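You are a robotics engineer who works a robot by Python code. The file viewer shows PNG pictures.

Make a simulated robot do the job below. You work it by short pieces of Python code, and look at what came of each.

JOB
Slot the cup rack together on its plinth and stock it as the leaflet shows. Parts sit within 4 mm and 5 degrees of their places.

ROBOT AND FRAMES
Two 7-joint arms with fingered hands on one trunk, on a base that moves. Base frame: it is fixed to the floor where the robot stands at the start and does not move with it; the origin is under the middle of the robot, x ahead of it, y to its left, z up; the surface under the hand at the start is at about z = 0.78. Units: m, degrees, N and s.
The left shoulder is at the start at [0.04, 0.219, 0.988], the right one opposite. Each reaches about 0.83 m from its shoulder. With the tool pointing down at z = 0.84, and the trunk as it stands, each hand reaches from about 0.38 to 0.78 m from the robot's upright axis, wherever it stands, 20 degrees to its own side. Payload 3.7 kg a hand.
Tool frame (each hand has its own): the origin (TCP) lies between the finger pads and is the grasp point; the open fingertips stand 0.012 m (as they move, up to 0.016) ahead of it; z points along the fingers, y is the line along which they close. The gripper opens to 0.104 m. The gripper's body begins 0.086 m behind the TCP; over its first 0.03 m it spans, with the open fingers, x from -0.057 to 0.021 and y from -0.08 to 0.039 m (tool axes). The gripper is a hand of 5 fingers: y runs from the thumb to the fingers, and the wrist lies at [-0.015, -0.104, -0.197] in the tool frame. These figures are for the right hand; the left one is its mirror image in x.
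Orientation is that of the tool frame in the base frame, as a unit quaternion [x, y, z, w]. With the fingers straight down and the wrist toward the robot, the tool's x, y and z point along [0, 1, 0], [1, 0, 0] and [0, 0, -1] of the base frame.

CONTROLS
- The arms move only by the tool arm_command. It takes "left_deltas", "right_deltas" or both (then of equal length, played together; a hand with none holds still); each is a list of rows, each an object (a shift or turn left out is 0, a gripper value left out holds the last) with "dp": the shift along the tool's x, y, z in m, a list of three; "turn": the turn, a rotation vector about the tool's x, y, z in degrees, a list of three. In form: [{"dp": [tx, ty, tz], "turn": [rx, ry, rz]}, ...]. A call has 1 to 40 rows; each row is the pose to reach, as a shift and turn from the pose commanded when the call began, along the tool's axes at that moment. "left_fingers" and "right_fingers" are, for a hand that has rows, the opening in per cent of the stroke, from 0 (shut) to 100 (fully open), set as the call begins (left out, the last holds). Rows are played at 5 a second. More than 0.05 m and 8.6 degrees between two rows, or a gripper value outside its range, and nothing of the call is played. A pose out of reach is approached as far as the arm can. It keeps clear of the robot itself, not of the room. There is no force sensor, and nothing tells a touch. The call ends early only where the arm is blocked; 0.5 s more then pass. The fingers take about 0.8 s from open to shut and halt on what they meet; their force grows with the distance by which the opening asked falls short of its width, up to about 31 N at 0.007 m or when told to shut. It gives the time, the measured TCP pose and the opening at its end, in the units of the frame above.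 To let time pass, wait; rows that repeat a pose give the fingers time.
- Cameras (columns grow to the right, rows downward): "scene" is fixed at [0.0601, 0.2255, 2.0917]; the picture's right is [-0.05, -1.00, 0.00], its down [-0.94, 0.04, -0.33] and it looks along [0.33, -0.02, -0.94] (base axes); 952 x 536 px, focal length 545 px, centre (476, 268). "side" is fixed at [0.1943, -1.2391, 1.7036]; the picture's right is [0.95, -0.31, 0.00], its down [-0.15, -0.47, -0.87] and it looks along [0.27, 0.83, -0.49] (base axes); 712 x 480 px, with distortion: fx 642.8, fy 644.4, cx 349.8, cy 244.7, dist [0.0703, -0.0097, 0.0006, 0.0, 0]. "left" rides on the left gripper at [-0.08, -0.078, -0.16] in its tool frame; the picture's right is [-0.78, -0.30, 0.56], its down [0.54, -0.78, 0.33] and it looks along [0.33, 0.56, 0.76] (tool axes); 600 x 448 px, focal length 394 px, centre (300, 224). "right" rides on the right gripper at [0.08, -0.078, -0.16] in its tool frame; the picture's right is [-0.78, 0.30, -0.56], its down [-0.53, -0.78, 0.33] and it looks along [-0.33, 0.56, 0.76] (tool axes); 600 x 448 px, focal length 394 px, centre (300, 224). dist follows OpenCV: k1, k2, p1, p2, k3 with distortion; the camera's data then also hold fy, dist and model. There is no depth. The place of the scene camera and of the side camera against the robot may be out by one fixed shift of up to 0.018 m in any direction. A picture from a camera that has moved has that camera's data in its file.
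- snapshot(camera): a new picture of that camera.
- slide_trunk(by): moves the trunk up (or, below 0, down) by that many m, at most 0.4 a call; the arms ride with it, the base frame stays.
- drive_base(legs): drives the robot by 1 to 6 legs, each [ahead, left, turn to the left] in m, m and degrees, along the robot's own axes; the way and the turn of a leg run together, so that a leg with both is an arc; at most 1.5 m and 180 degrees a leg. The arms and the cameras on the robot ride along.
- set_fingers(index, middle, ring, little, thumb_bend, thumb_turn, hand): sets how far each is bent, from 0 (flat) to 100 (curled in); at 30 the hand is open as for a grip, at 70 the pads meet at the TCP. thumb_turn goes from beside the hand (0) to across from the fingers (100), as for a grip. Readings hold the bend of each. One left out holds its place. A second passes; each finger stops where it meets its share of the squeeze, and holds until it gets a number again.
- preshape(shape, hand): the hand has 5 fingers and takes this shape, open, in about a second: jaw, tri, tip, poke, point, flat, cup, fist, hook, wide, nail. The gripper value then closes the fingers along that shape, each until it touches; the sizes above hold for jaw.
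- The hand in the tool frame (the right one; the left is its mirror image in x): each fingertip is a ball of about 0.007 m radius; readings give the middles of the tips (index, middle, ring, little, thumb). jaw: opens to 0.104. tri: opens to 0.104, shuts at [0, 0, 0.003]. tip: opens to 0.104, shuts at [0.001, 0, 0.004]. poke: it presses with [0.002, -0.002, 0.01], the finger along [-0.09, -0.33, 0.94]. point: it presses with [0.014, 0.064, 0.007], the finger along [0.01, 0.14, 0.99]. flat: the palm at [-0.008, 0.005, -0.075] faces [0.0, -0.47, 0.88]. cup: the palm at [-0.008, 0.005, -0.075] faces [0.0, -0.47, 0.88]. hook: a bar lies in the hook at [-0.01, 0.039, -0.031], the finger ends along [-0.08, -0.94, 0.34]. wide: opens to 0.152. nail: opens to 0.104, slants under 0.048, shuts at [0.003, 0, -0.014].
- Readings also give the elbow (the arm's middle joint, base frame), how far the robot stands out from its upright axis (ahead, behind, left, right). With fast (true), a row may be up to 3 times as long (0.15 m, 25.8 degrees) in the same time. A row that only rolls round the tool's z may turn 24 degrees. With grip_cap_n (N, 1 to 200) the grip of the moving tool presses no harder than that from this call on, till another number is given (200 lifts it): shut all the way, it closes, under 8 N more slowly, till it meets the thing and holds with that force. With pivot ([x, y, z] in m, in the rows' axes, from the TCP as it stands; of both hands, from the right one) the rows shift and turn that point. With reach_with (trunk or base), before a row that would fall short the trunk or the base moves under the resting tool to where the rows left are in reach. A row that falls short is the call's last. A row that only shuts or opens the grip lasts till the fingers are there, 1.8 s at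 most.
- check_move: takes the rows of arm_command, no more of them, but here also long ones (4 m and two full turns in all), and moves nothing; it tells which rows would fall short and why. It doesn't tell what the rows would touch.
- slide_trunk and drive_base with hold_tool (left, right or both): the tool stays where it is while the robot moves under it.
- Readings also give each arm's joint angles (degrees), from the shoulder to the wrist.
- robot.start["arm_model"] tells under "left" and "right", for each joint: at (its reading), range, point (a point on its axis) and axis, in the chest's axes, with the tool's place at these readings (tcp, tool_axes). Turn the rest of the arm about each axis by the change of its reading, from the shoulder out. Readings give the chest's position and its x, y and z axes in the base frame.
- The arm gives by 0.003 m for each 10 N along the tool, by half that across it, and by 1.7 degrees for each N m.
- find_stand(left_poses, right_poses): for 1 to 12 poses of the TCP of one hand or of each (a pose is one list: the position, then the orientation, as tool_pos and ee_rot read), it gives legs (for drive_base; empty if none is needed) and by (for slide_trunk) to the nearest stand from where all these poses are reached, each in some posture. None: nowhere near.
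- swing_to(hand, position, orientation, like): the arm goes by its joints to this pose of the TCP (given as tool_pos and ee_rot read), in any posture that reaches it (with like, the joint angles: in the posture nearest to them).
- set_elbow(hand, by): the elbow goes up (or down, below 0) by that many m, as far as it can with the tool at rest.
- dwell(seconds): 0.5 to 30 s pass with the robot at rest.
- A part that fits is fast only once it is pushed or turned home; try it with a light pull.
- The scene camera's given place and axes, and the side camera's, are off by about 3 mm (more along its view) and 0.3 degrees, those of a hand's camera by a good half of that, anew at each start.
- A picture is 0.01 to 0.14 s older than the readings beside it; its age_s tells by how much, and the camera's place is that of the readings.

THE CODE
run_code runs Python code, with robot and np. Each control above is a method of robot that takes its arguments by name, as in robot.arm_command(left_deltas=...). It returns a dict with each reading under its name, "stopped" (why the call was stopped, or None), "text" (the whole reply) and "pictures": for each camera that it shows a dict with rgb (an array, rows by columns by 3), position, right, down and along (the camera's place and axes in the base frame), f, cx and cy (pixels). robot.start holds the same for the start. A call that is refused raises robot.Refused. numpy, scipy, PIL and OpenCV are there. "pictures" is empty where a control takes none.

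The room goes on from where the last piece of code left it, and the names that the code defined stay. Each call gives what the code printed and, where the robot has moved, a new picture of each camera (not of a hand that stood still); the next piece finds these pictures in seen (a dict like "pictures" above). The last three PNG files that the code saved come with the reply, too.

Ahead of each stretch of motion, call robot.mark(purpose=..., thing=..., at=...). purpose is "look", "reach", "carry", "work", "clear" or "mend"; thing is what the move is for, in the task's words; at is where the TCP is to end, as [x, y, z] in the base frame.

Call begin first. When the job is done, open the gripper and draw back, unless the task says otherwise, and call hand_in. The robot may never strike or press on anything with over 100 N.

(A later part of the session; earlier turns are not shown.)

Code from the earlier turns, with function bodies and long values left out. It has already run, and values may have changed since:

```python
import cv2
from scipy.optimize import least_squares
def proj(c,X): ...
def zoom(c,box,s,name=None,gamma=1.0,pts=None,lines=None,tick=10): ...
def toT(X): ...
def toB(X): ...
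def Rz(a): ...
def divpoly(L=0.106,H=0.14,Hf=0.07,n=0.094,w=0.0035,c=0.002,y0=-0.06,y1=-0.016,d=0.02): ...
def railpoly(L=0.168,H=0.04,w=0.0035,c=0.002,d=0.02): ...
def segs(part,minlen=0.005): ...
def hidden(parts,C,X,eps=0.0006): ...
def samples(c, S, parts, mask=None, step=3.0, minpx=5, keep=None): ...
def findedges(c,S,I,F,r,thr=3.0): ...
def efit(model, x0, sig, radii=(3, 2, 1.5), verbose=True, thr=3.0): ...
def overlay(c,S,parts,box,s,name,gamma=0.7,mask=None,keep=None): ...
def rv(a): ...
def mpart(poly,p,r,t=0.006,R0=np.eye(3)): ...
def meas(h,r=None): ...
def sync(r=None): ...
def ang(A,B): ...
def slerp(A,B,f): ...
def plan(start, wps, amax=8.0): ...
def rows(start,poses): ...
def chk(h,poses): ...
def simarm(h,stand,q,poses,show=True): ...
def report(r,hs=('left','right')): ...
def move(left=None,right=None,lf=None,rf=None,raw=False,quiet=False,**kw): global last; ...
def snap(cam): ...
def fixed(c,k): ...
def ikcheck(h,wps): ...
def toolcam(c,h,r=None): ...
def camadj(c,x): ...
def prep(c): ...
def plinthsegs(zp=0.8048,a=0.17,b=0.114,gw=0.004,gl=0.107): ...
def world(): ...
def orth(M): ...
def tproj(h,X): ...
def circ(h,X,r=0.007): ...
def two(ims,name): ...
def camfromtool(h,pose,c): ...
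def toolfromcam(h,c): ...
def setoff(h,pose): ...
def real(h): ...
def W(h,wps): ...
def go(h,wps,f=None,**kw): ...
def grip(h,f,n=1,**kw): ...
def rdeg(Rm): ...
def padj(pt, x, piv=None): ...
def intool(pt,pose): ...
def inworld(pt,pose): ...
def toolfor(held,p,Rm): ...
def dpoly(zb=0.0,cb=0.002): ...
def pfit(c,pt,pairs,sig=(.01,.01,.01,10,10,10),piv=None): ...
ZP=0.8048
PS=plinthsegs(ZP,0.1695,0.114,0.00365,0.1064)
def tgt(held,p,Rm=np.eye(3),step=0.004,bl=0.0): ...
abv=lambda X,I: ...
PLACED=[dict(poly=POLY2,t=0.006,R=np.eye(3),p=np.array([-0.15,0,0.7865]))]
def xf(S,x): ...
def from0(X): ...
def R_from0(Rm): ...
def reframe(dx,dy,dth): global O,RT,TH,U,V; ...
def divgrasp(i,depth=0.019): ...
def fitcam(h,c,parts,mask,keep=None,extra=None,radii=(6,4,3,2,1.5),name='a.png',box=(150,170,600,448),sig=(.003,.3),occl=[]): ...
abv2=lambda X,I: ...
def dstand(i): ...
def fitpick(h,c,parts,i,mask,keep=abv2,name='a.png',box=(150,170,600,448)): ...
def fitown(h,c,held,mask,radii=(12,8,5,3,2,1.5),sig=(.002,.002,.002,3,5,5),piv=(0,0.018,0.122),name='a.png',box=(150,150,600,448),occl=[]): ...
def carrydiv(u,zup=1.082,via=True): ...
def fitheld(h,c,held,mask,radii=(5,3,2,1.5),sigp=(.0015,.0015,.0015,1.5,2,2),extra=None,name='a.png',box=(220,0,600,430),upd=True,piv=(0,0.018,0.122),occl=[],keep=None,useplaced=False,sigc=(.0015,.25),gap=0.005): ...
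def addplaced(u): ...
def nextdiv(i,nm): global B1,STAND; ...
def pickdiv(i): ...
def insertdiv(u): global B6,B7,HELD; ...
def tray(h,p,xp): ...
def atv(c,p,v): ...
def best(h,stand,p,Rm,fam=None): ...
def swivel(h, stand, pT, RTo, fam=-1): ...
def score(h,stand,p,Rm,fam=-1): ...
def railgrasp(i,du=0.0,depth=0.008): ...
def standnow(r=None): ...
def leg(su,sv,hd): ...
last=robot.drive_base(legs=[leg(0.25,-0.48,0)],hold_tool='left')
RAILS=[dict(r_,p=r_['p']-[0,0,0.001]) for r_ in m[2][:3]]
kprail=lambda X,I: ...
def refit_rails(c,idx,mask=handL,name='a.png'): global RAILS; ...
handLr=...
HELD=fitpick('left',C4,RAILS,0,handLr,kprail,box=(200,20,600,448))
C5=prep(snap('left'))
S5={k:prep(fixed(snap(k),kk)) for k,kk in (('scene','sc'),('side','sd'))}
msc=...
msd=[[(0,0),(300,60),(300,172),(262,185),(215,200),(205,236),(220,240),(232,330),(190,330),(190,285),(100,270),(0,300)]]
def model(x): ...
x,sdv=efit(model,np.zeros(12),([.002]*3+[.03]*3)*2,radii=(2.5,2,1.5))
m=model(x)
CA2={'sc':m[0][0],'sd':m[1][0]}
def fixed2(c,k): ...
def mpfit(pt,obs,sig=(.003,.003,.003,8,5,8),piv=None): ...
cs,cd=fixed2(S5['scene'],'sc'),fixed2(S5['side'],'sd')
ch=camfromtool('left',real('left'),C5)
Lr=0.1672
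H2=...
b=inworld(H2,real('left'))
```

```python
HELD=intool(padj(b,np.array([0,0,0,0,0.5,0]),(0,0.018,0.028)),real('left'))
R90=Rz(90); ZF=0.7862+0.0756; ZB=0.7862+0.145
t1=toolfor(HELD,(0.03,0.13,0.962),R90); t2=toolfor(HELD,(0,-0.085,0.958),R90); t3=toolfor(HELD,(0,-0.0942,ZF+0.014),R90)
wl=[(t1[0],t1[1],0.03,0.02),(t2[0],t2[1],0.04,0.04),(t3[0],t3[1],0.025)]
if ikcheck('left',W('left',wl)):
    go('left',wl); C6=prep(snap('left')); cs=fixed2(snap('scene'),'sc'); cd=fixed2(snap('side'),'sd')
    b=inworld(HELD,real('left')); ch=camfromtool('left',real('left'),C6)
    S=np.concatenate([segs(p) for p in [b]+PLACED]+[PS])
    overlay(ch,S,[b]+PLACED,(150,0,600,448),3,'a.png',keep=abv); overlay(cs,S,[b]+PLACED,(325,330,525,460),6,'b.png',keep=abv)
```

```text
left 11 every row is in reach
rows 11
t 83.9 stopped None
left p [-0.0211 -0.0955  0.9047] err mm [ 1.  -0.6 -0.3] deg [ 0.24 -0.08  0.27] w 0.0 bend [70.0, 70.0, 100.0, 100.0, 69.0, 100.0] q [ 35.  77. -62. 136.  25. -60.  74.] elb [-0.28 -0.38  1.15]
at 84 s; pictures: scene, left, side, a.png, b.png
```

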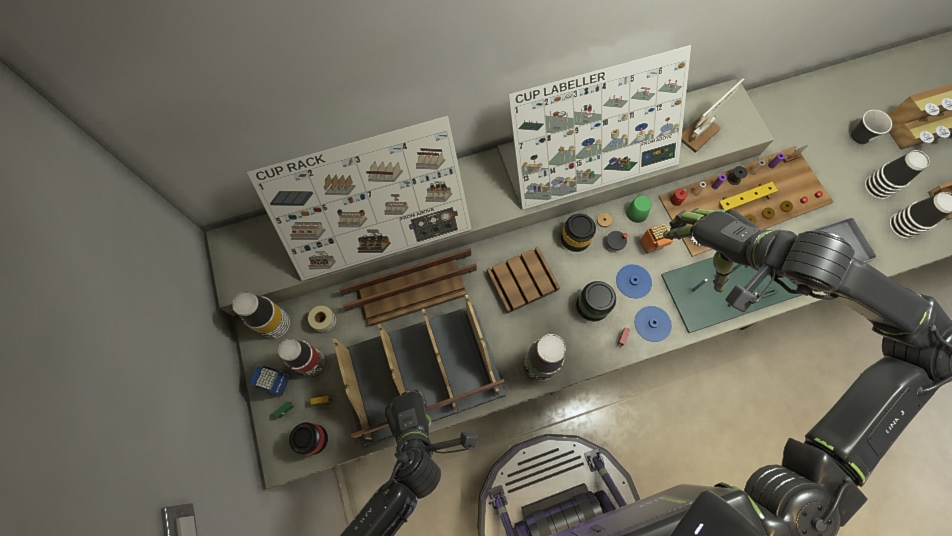

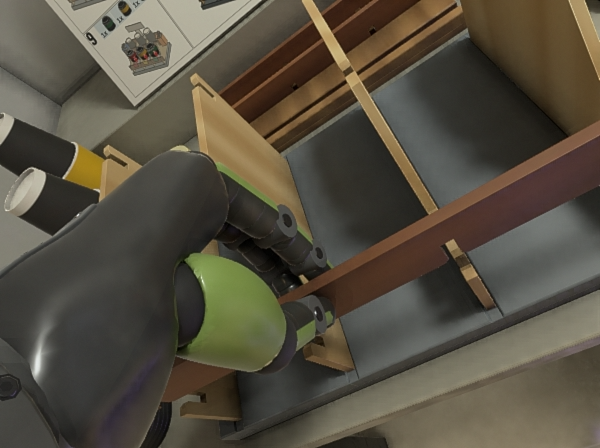

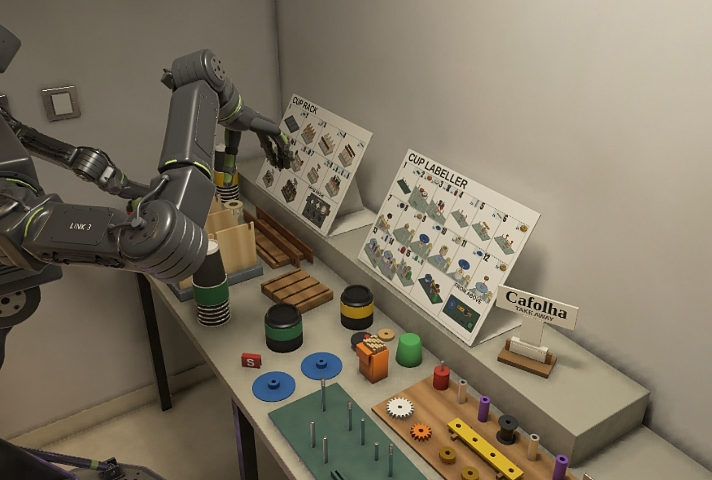

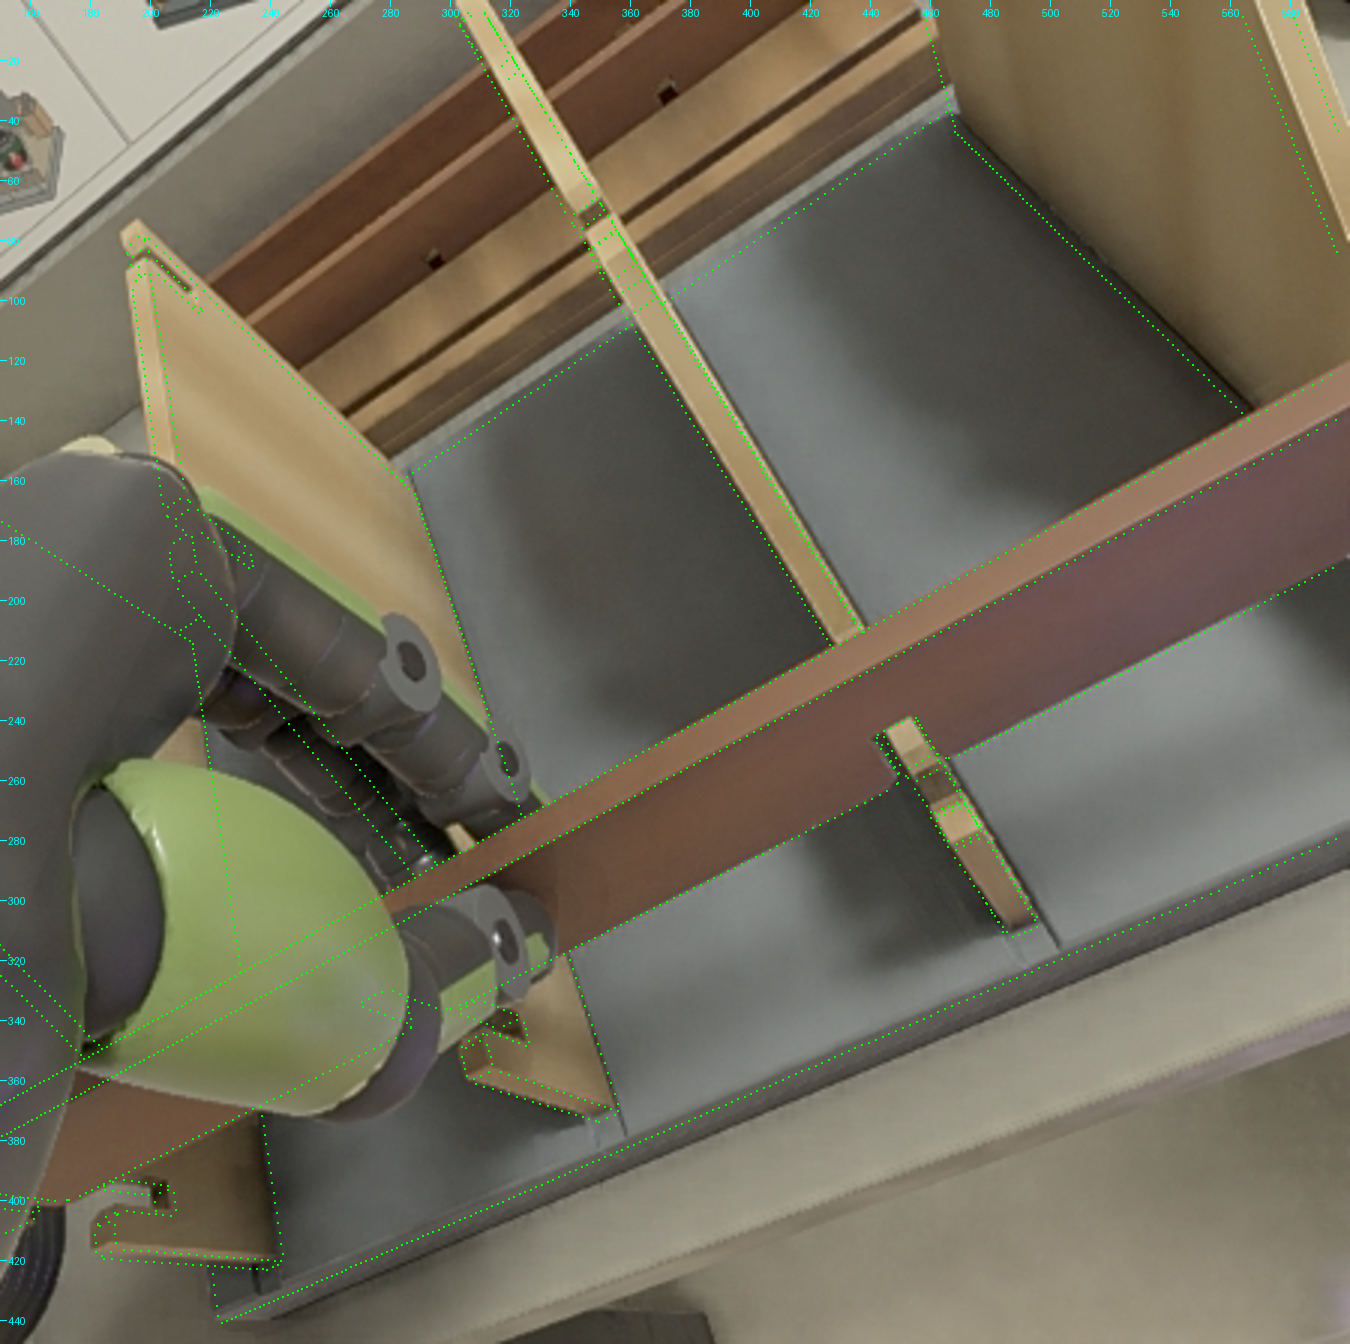

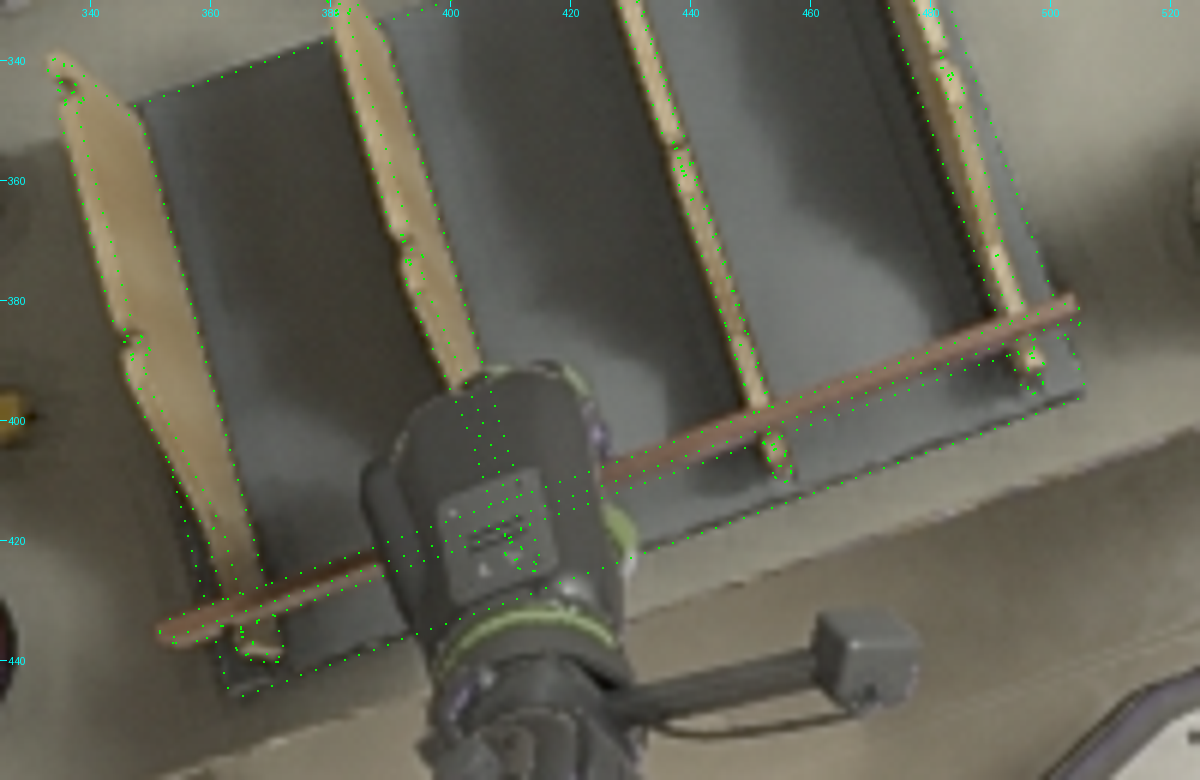

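```python
def handmask_fixed(c,h,pose):
    # rough outline of hand, camera and wrist as seen by a fixed camera
    sx=1 if h=='left' else -1; p,Rm=pose; out=[]
    boxes=[((-.026,.062),(-.06,.05),(-.13,.013)),((-.035,.065),(-.16,-.01),(-.25,-.09)),((-.11,0),(-.11,-.05),(-.2,-.14))]
    for bx,by,bz in boxes:
        Pn=np.array([[sx*a,b_,c_] for a in bx for b_ in by for c_ in bz]); q=proj(c,toB(Pn@Rm.T+p)); out.append(cv2.convexHull(q.astype(np.float32))[:,0])
    el=toT(last[h+'_elbow']); wr=p+Rm@np.array([sx*.015,-.104,-.197])
    Pn=np.array([w+np.array([a,b_,0])*0.05 for w in (el,wr) for a in (-1,1) for b_ in (-1,1)]); out.append(cv2.convexHull(proj(c,toB(Pn)).astype(np.float32))[:,0])
    return out
LEAN=np.zeros(4)
def rack(lean=None):
    lean=LEAN if lean is None else lean
    return [padj(p,np.array([0,0,0,0,lean[i],0]),(0,0,0.011)) if i<4 else p for i,p in enumerate(PLACED)]
def fitmulti(h,c,held,mask,fixedcams=(),radii=(6,4,3,2,1.5),sigp=(.001,.001,.001,2,1,1),piv=(0,0.018,0.028),sigc=(.002,.3),name='a.png',box=(150,0,600,448),sbox=(325,280,525,460),upd=True,segf=None,extra=[],keep=None):
    global LEAN
    segf=segf or segs
    c0=camfromtool(h,real(h),c); b0=inworld(held,real(h)); nf=len(fixedcams)
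    def model(x):
        cc=camadj(c0,x); tp=toolfromcam(h,cc); b=inworld(intool(padj(b0,x[6:12],piv),real(h)),tp); rk=rack(x[12:16])
        S=np.concatenate([segf(b)]+[segs(p) for p in rk]+[PS[:4]]); kp=lambda X,I:(X[:,2]>ZP-0.0003)&(True if keep is None else keep(X,I))
        occ=(b['sub'](b) if 'sub' in b else [b])+rk+extra
        out=[(cc,S,occ,mask,kp)]
        for j,(fc,fm) in enumerate(fixedcams):
            if j<0: continue
            out.append((camadj(fc,np.r_[x[16+3*j:19+3*j],0,0,0]),S,occ,fm,kp))
        return out
    fixedcams=[(fc,handmask_fixed(fc,h,real(h))+list(fm)) for fc,fm in fixedcams]
    x,sdv=efit(model,np.r_[np.zeros(12),LEAN,np.zeros(3*nf)],[sigc[0]]*3+[sigc[1]]*3+list(sigp)+[.3]*4+[.0005]*(3*nf),radii=radii)
    M=model(x); m=M[0]; tp=toolfromcam(h,m[0]); b=inworld(intool(padj(b0,x[6:12],piv),real(h)),tp)
    print('slip',np.round(x[6:9]*1000,1),np.round(x[9:12],2),'sd cam',np.round(sdv[:3]*1000,1),'sd rot',np.round(sdv[9:12],2),'lean',np.round(x[12:16],2))
    if name:
        overlay(*m[:3],box,3,name,keep=m[4],mask=m[3])
        if nf: overlay(*M[1][:3],sbox,6,'b.png',keep=m[4],mask=M[1][3])
    if upd: setoff(h,tp); LEAN=x[12:16]
    return intool(b,tp),b,m[0]
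def railstate(b,v,z):
    print('rail',np.round((b['p']-[0,v,z])*1000,1),rdeg(b['R']@R90.T),'notch mouths',[tuple(np.round((b['p']+b['R']@np.array([0,-u,0])-[u,v,z])*1000,1).tolist()) for u in (-.15,.15)])
HELD,b,cc=fitmulti('left',C6,HELD,handLr,[(cs,[])]); railstate(b,-0.0942,ZF)
```

```text
n,med [(1156, 0.17), (347, 0.19)]
slip [-0.2  0.2 -0.5] [-0.37  0.55  0.59] sd cam [0.2 0.2 0.2] sd rot [0.11 0.15 0.07] lean [-0.11 -0.05  0.11  0.01]
off left [ 2.6 -1.1  1.1] [ 0.2  -0.01  0.32]
rail [-1.1 -0.2 10.2] [-0.47  0.69  0.91] notch mouths [(-1.1, -2.6, 12.0), (-1.1, 2.1, 8.3)]
at 84 s; pictures: a.png, b.png
```

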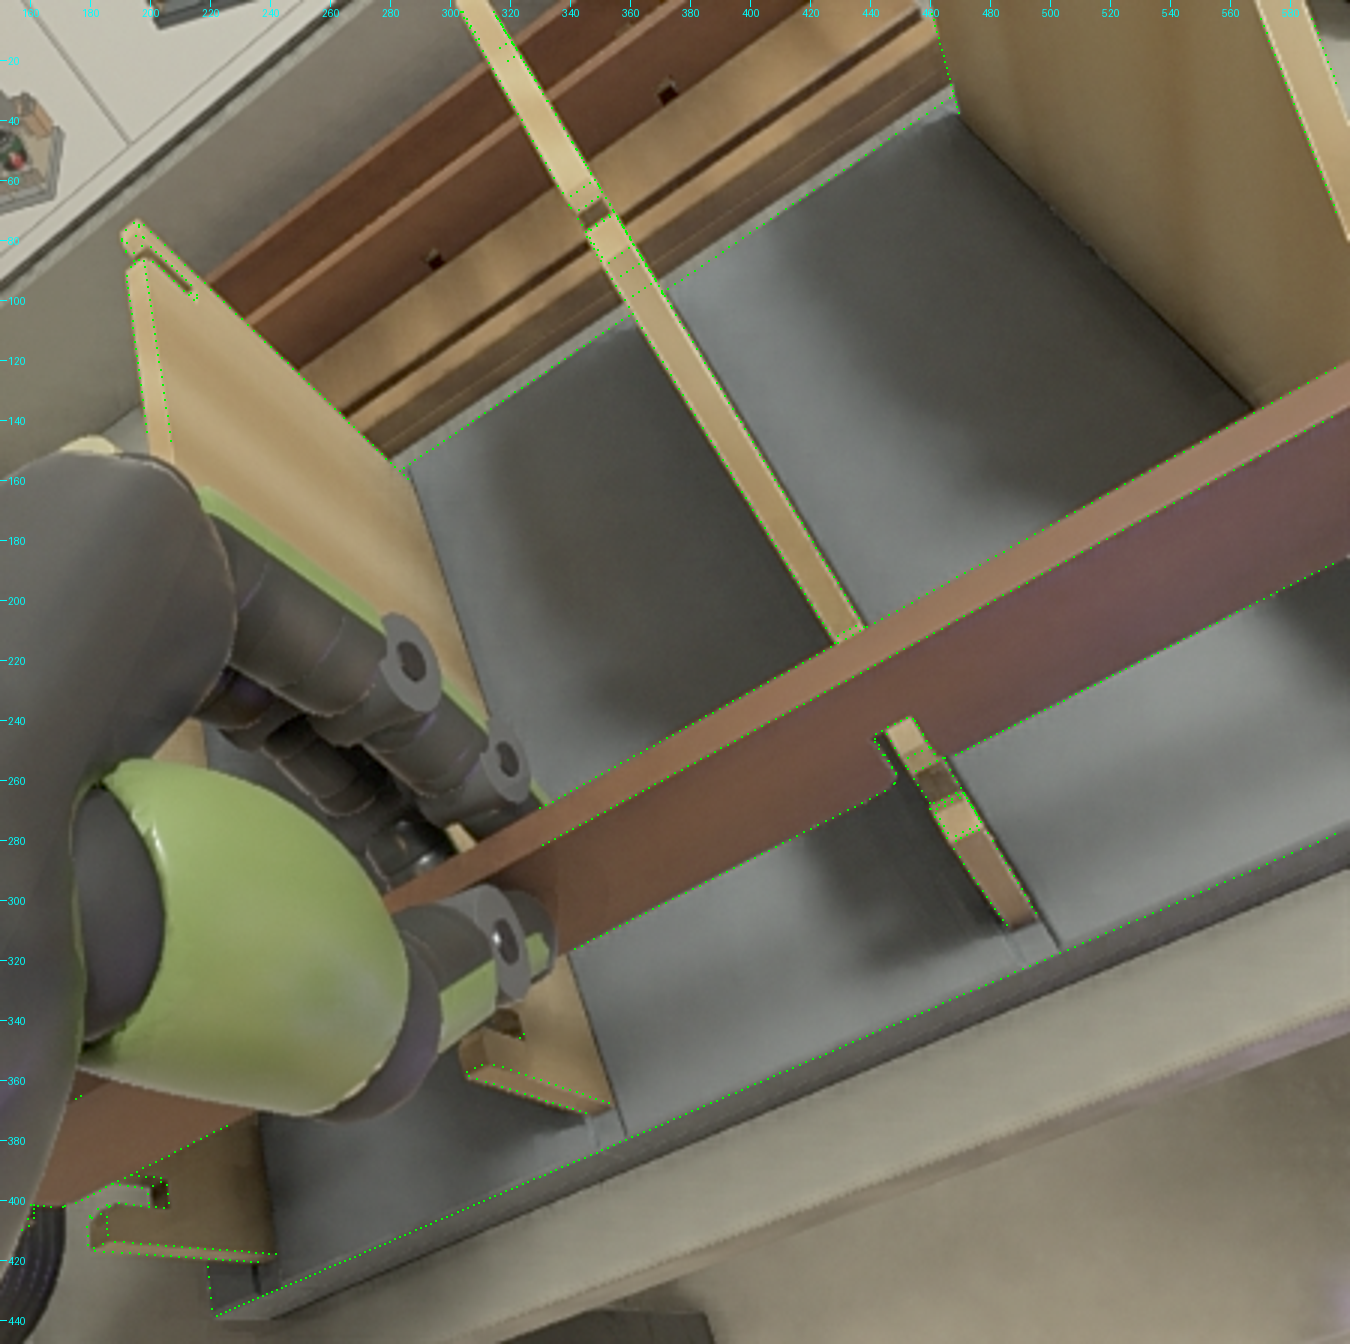

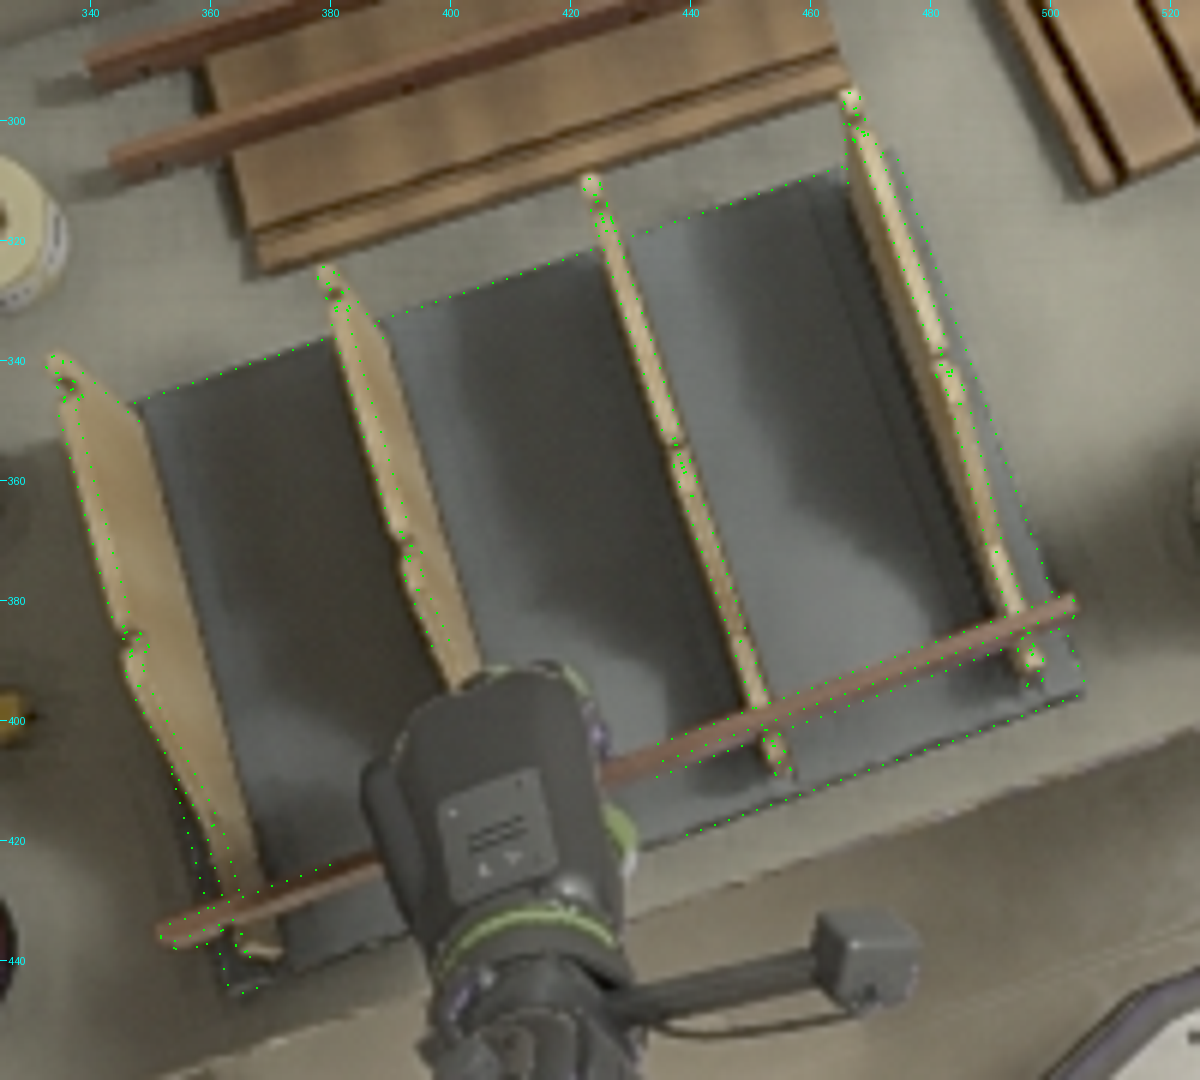

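```python
go('left',[tgt(HELD,(0,-0.0942,ZF+0.004),R90,0.005),tgt(HELD,(0,-0.0942,ZF-0.014),R90,0.004)])
C7=prep(snap('left')); cs=fixed2(snap('scene'),'sc')
HELD,b,cc=fitmulti('left',C7,HELD,handLr,[(cs,[])],radii=(4,3,2,1.5)); railstate(b,-0.0942,ZF)
```

```text
rows 6
t 85.4 stopped None
left p [-0.0204 -0.0955  0.8811] err mm [ 1.1 -0.9  0.5] deg [ 0.34 -0.24  0.21] w 0.0 bend [70.0, 70.0, 100.0, 100.0, 69.0, 100.0] q [ 32.  76. -64. 133.  20. -56.  76.] elb [-0.28 -0.38  1.15]
n,med [(1096, 0.15), (359, 0.23)]
slip [-0.3 -0.1 -0.6] [-0.05  0.55 -0.48] sd cam [0.2 0.1 0.2] sd rot [0.11 0.15 0.07] lean [0.31 0.4  0.38 0.08]
off left [ 3.5 -0.6  2.8] [-0.04  0.16  0.36]
rail [  0.2   0.1 -13.2] [-0.28  0.72 -0.44] notch mouths [(0.2, 1.3, -11.3), (0.2, -1.0, -15.0)]
at 85 s; pictures: scene, left, side, a.png, b.png
```

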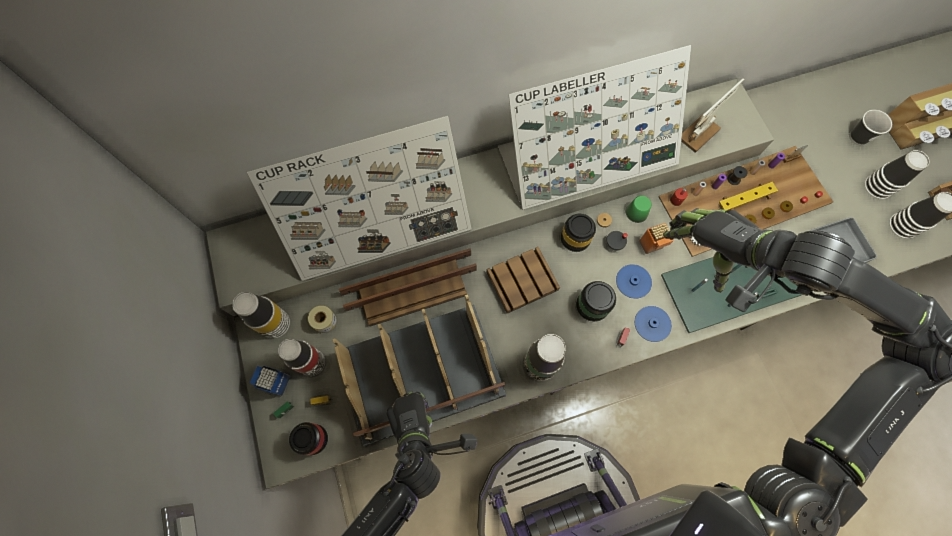

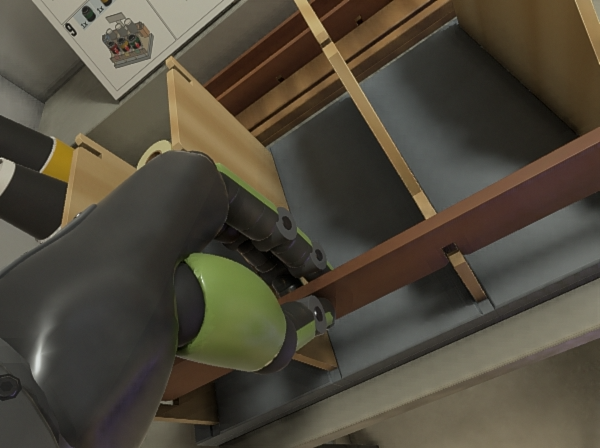

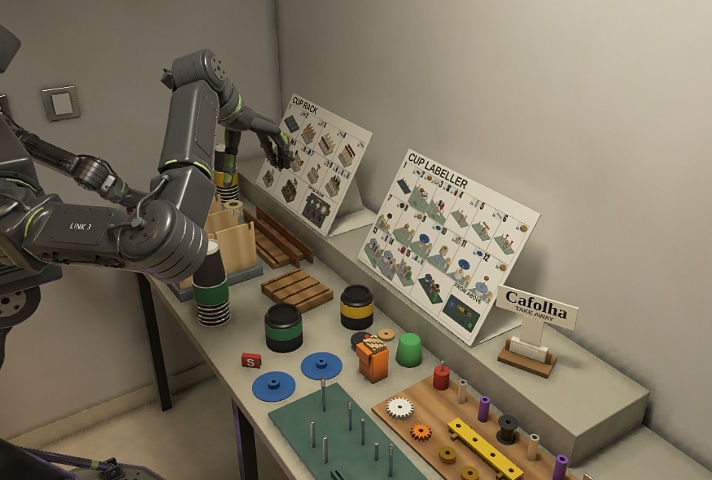

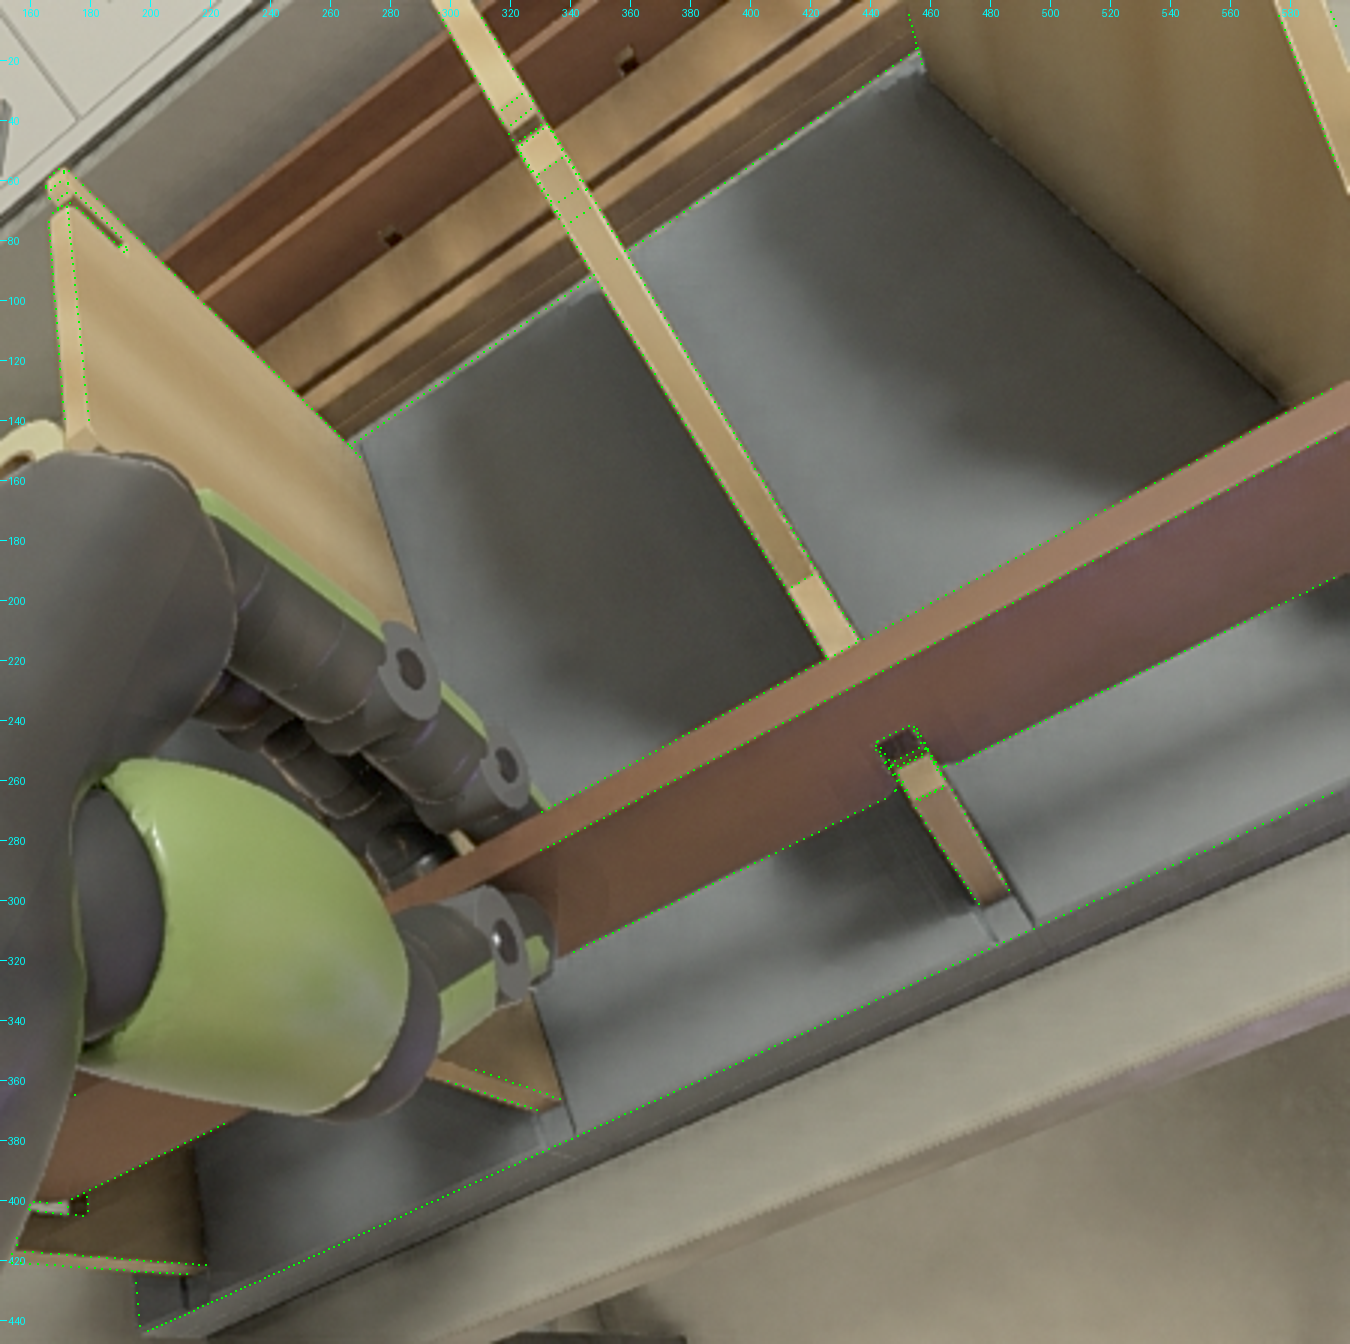

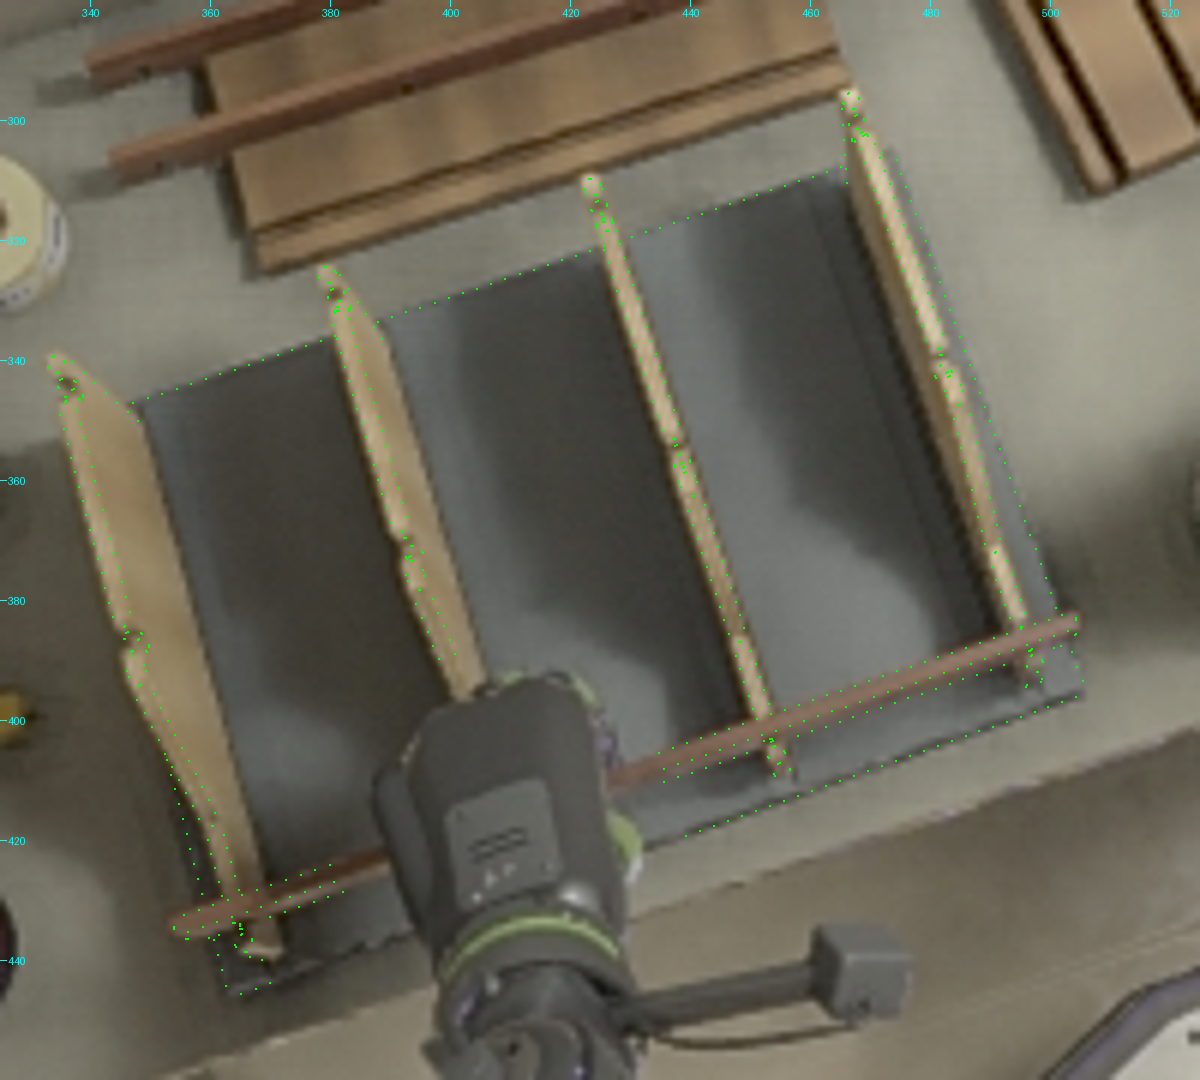

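```python
go('left',[tgt(HELD,(0.0002,-0.0942,ZF-0.016),R90,0.003),tgt(HELD,(0.0002,-0.0942,ZF-0.031),R90,0.003)])
C8=prep(snap('left')); cs=fixed2(snap('scene'),'sc')
HELD,b,cc=fitmulti('left',C8,HELD,handLr,[(cs,[])],radii=(4,3,2,1.5),name=None); railstate(b,-0.0942,ZF)
```

```text
rows 7
t 87.1 stopped None
left p [-0.0214 -0.0943  0.8668] err mm [0.5 0.8 4.3] deg [ 0.52 -0.18  0.34] w 0.0 bend [70.0, 70.0, 100.0, 100.0, 69.0, 100.0] q [ 30.  75. -64. 131.  16. -54.  78.] elb [-0.27 -0.38  1.14]
n,med [(991, 0.13), (355, 0.22)]
slip [-0.4  0.2 -0.2] [-0.75 -2.81 -0.33] sd cam [0.2 0.1 0.2] sd rot [0.11 0.16 0.08] lean [-0.32 -0.32 -0.97 -0.81]
off left [1.7 0.7 3. ] [ 0.6  -0.31  0.51]
rail [ -0.4   1.4 -29.9] [-0.11 -3.27 -0.21] notch mouths [(-0.2, 2.0, -38.4), (-0.7, 0.9, -21.3)]
at 87 s; pictures: scene, left, side
```

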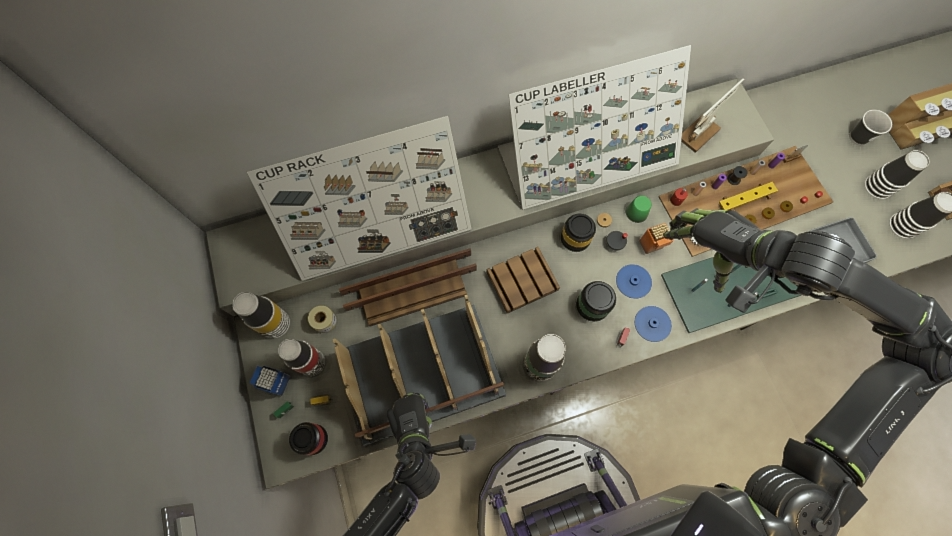

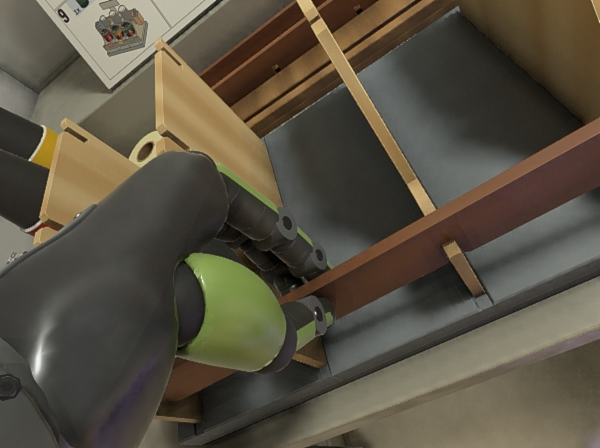

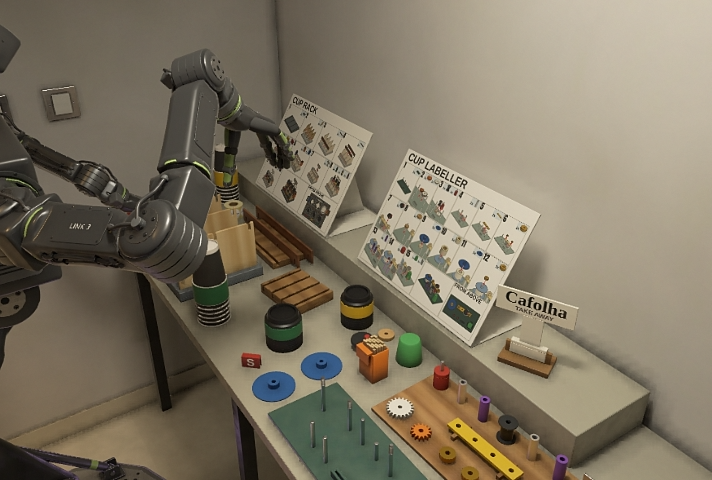

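```python
robot.mark(purpose='work',thing='press the front rail home',at=list(toB(toolfor(HELD,(0,-0.0942,ZF-0.04),R90)[0])))
go('left',[tgt(HELD,(0.0,b['p'][1]-0.0005,ZF-0.0365),R90,0.002)])
C9=prep(snap('left')); cs=fixed2(snap('scene'),'sc')
HELD,b,cc=fitmulti('left',C9,HELD,handLr,[(cs,[])],radii=(6,4,3,2,1.5),sigp=(.001,.001,.0015,2,2,1)); railstate(b,-0.0942,ZF)
```

```text
rows 4
t 88.2 stopped None
left p [-0.0207 -0.0931  0.8648] err mm [-1.2  2.5  7.9] deg [ 0.99 -0.27  0.35] w 0.0 bend [70.0, 71.0, 100.0, 100.0, 69.0, 100.0] q [ 30.  73. -64. 131.  14. -58.  77.] elb [-0.27 -0.38  1.13]
n,med [(1008, 0.15), (381, 0.24)]
slip [-0.6 -0.6  1.5] [-0.79 -3.62 -0.3 ] sd cam [0.2 0.2 0.2] sd rot [0.12 0.17 0.09] lean [ 0.14 -0.12 -1.16 -0.85]
off left [-0.1  3.1  7. ] [-0.3  -0.63  0.42]
rail [ -0.4   1.7 -29.7] [-1.69 -3.95 -0.37] notch mouths [(-0.0, 2.5, -40.1), (-0.7, 0.9, -19.3)]
at 88 s; pictures: scene, left, side, a.png, b.png
```

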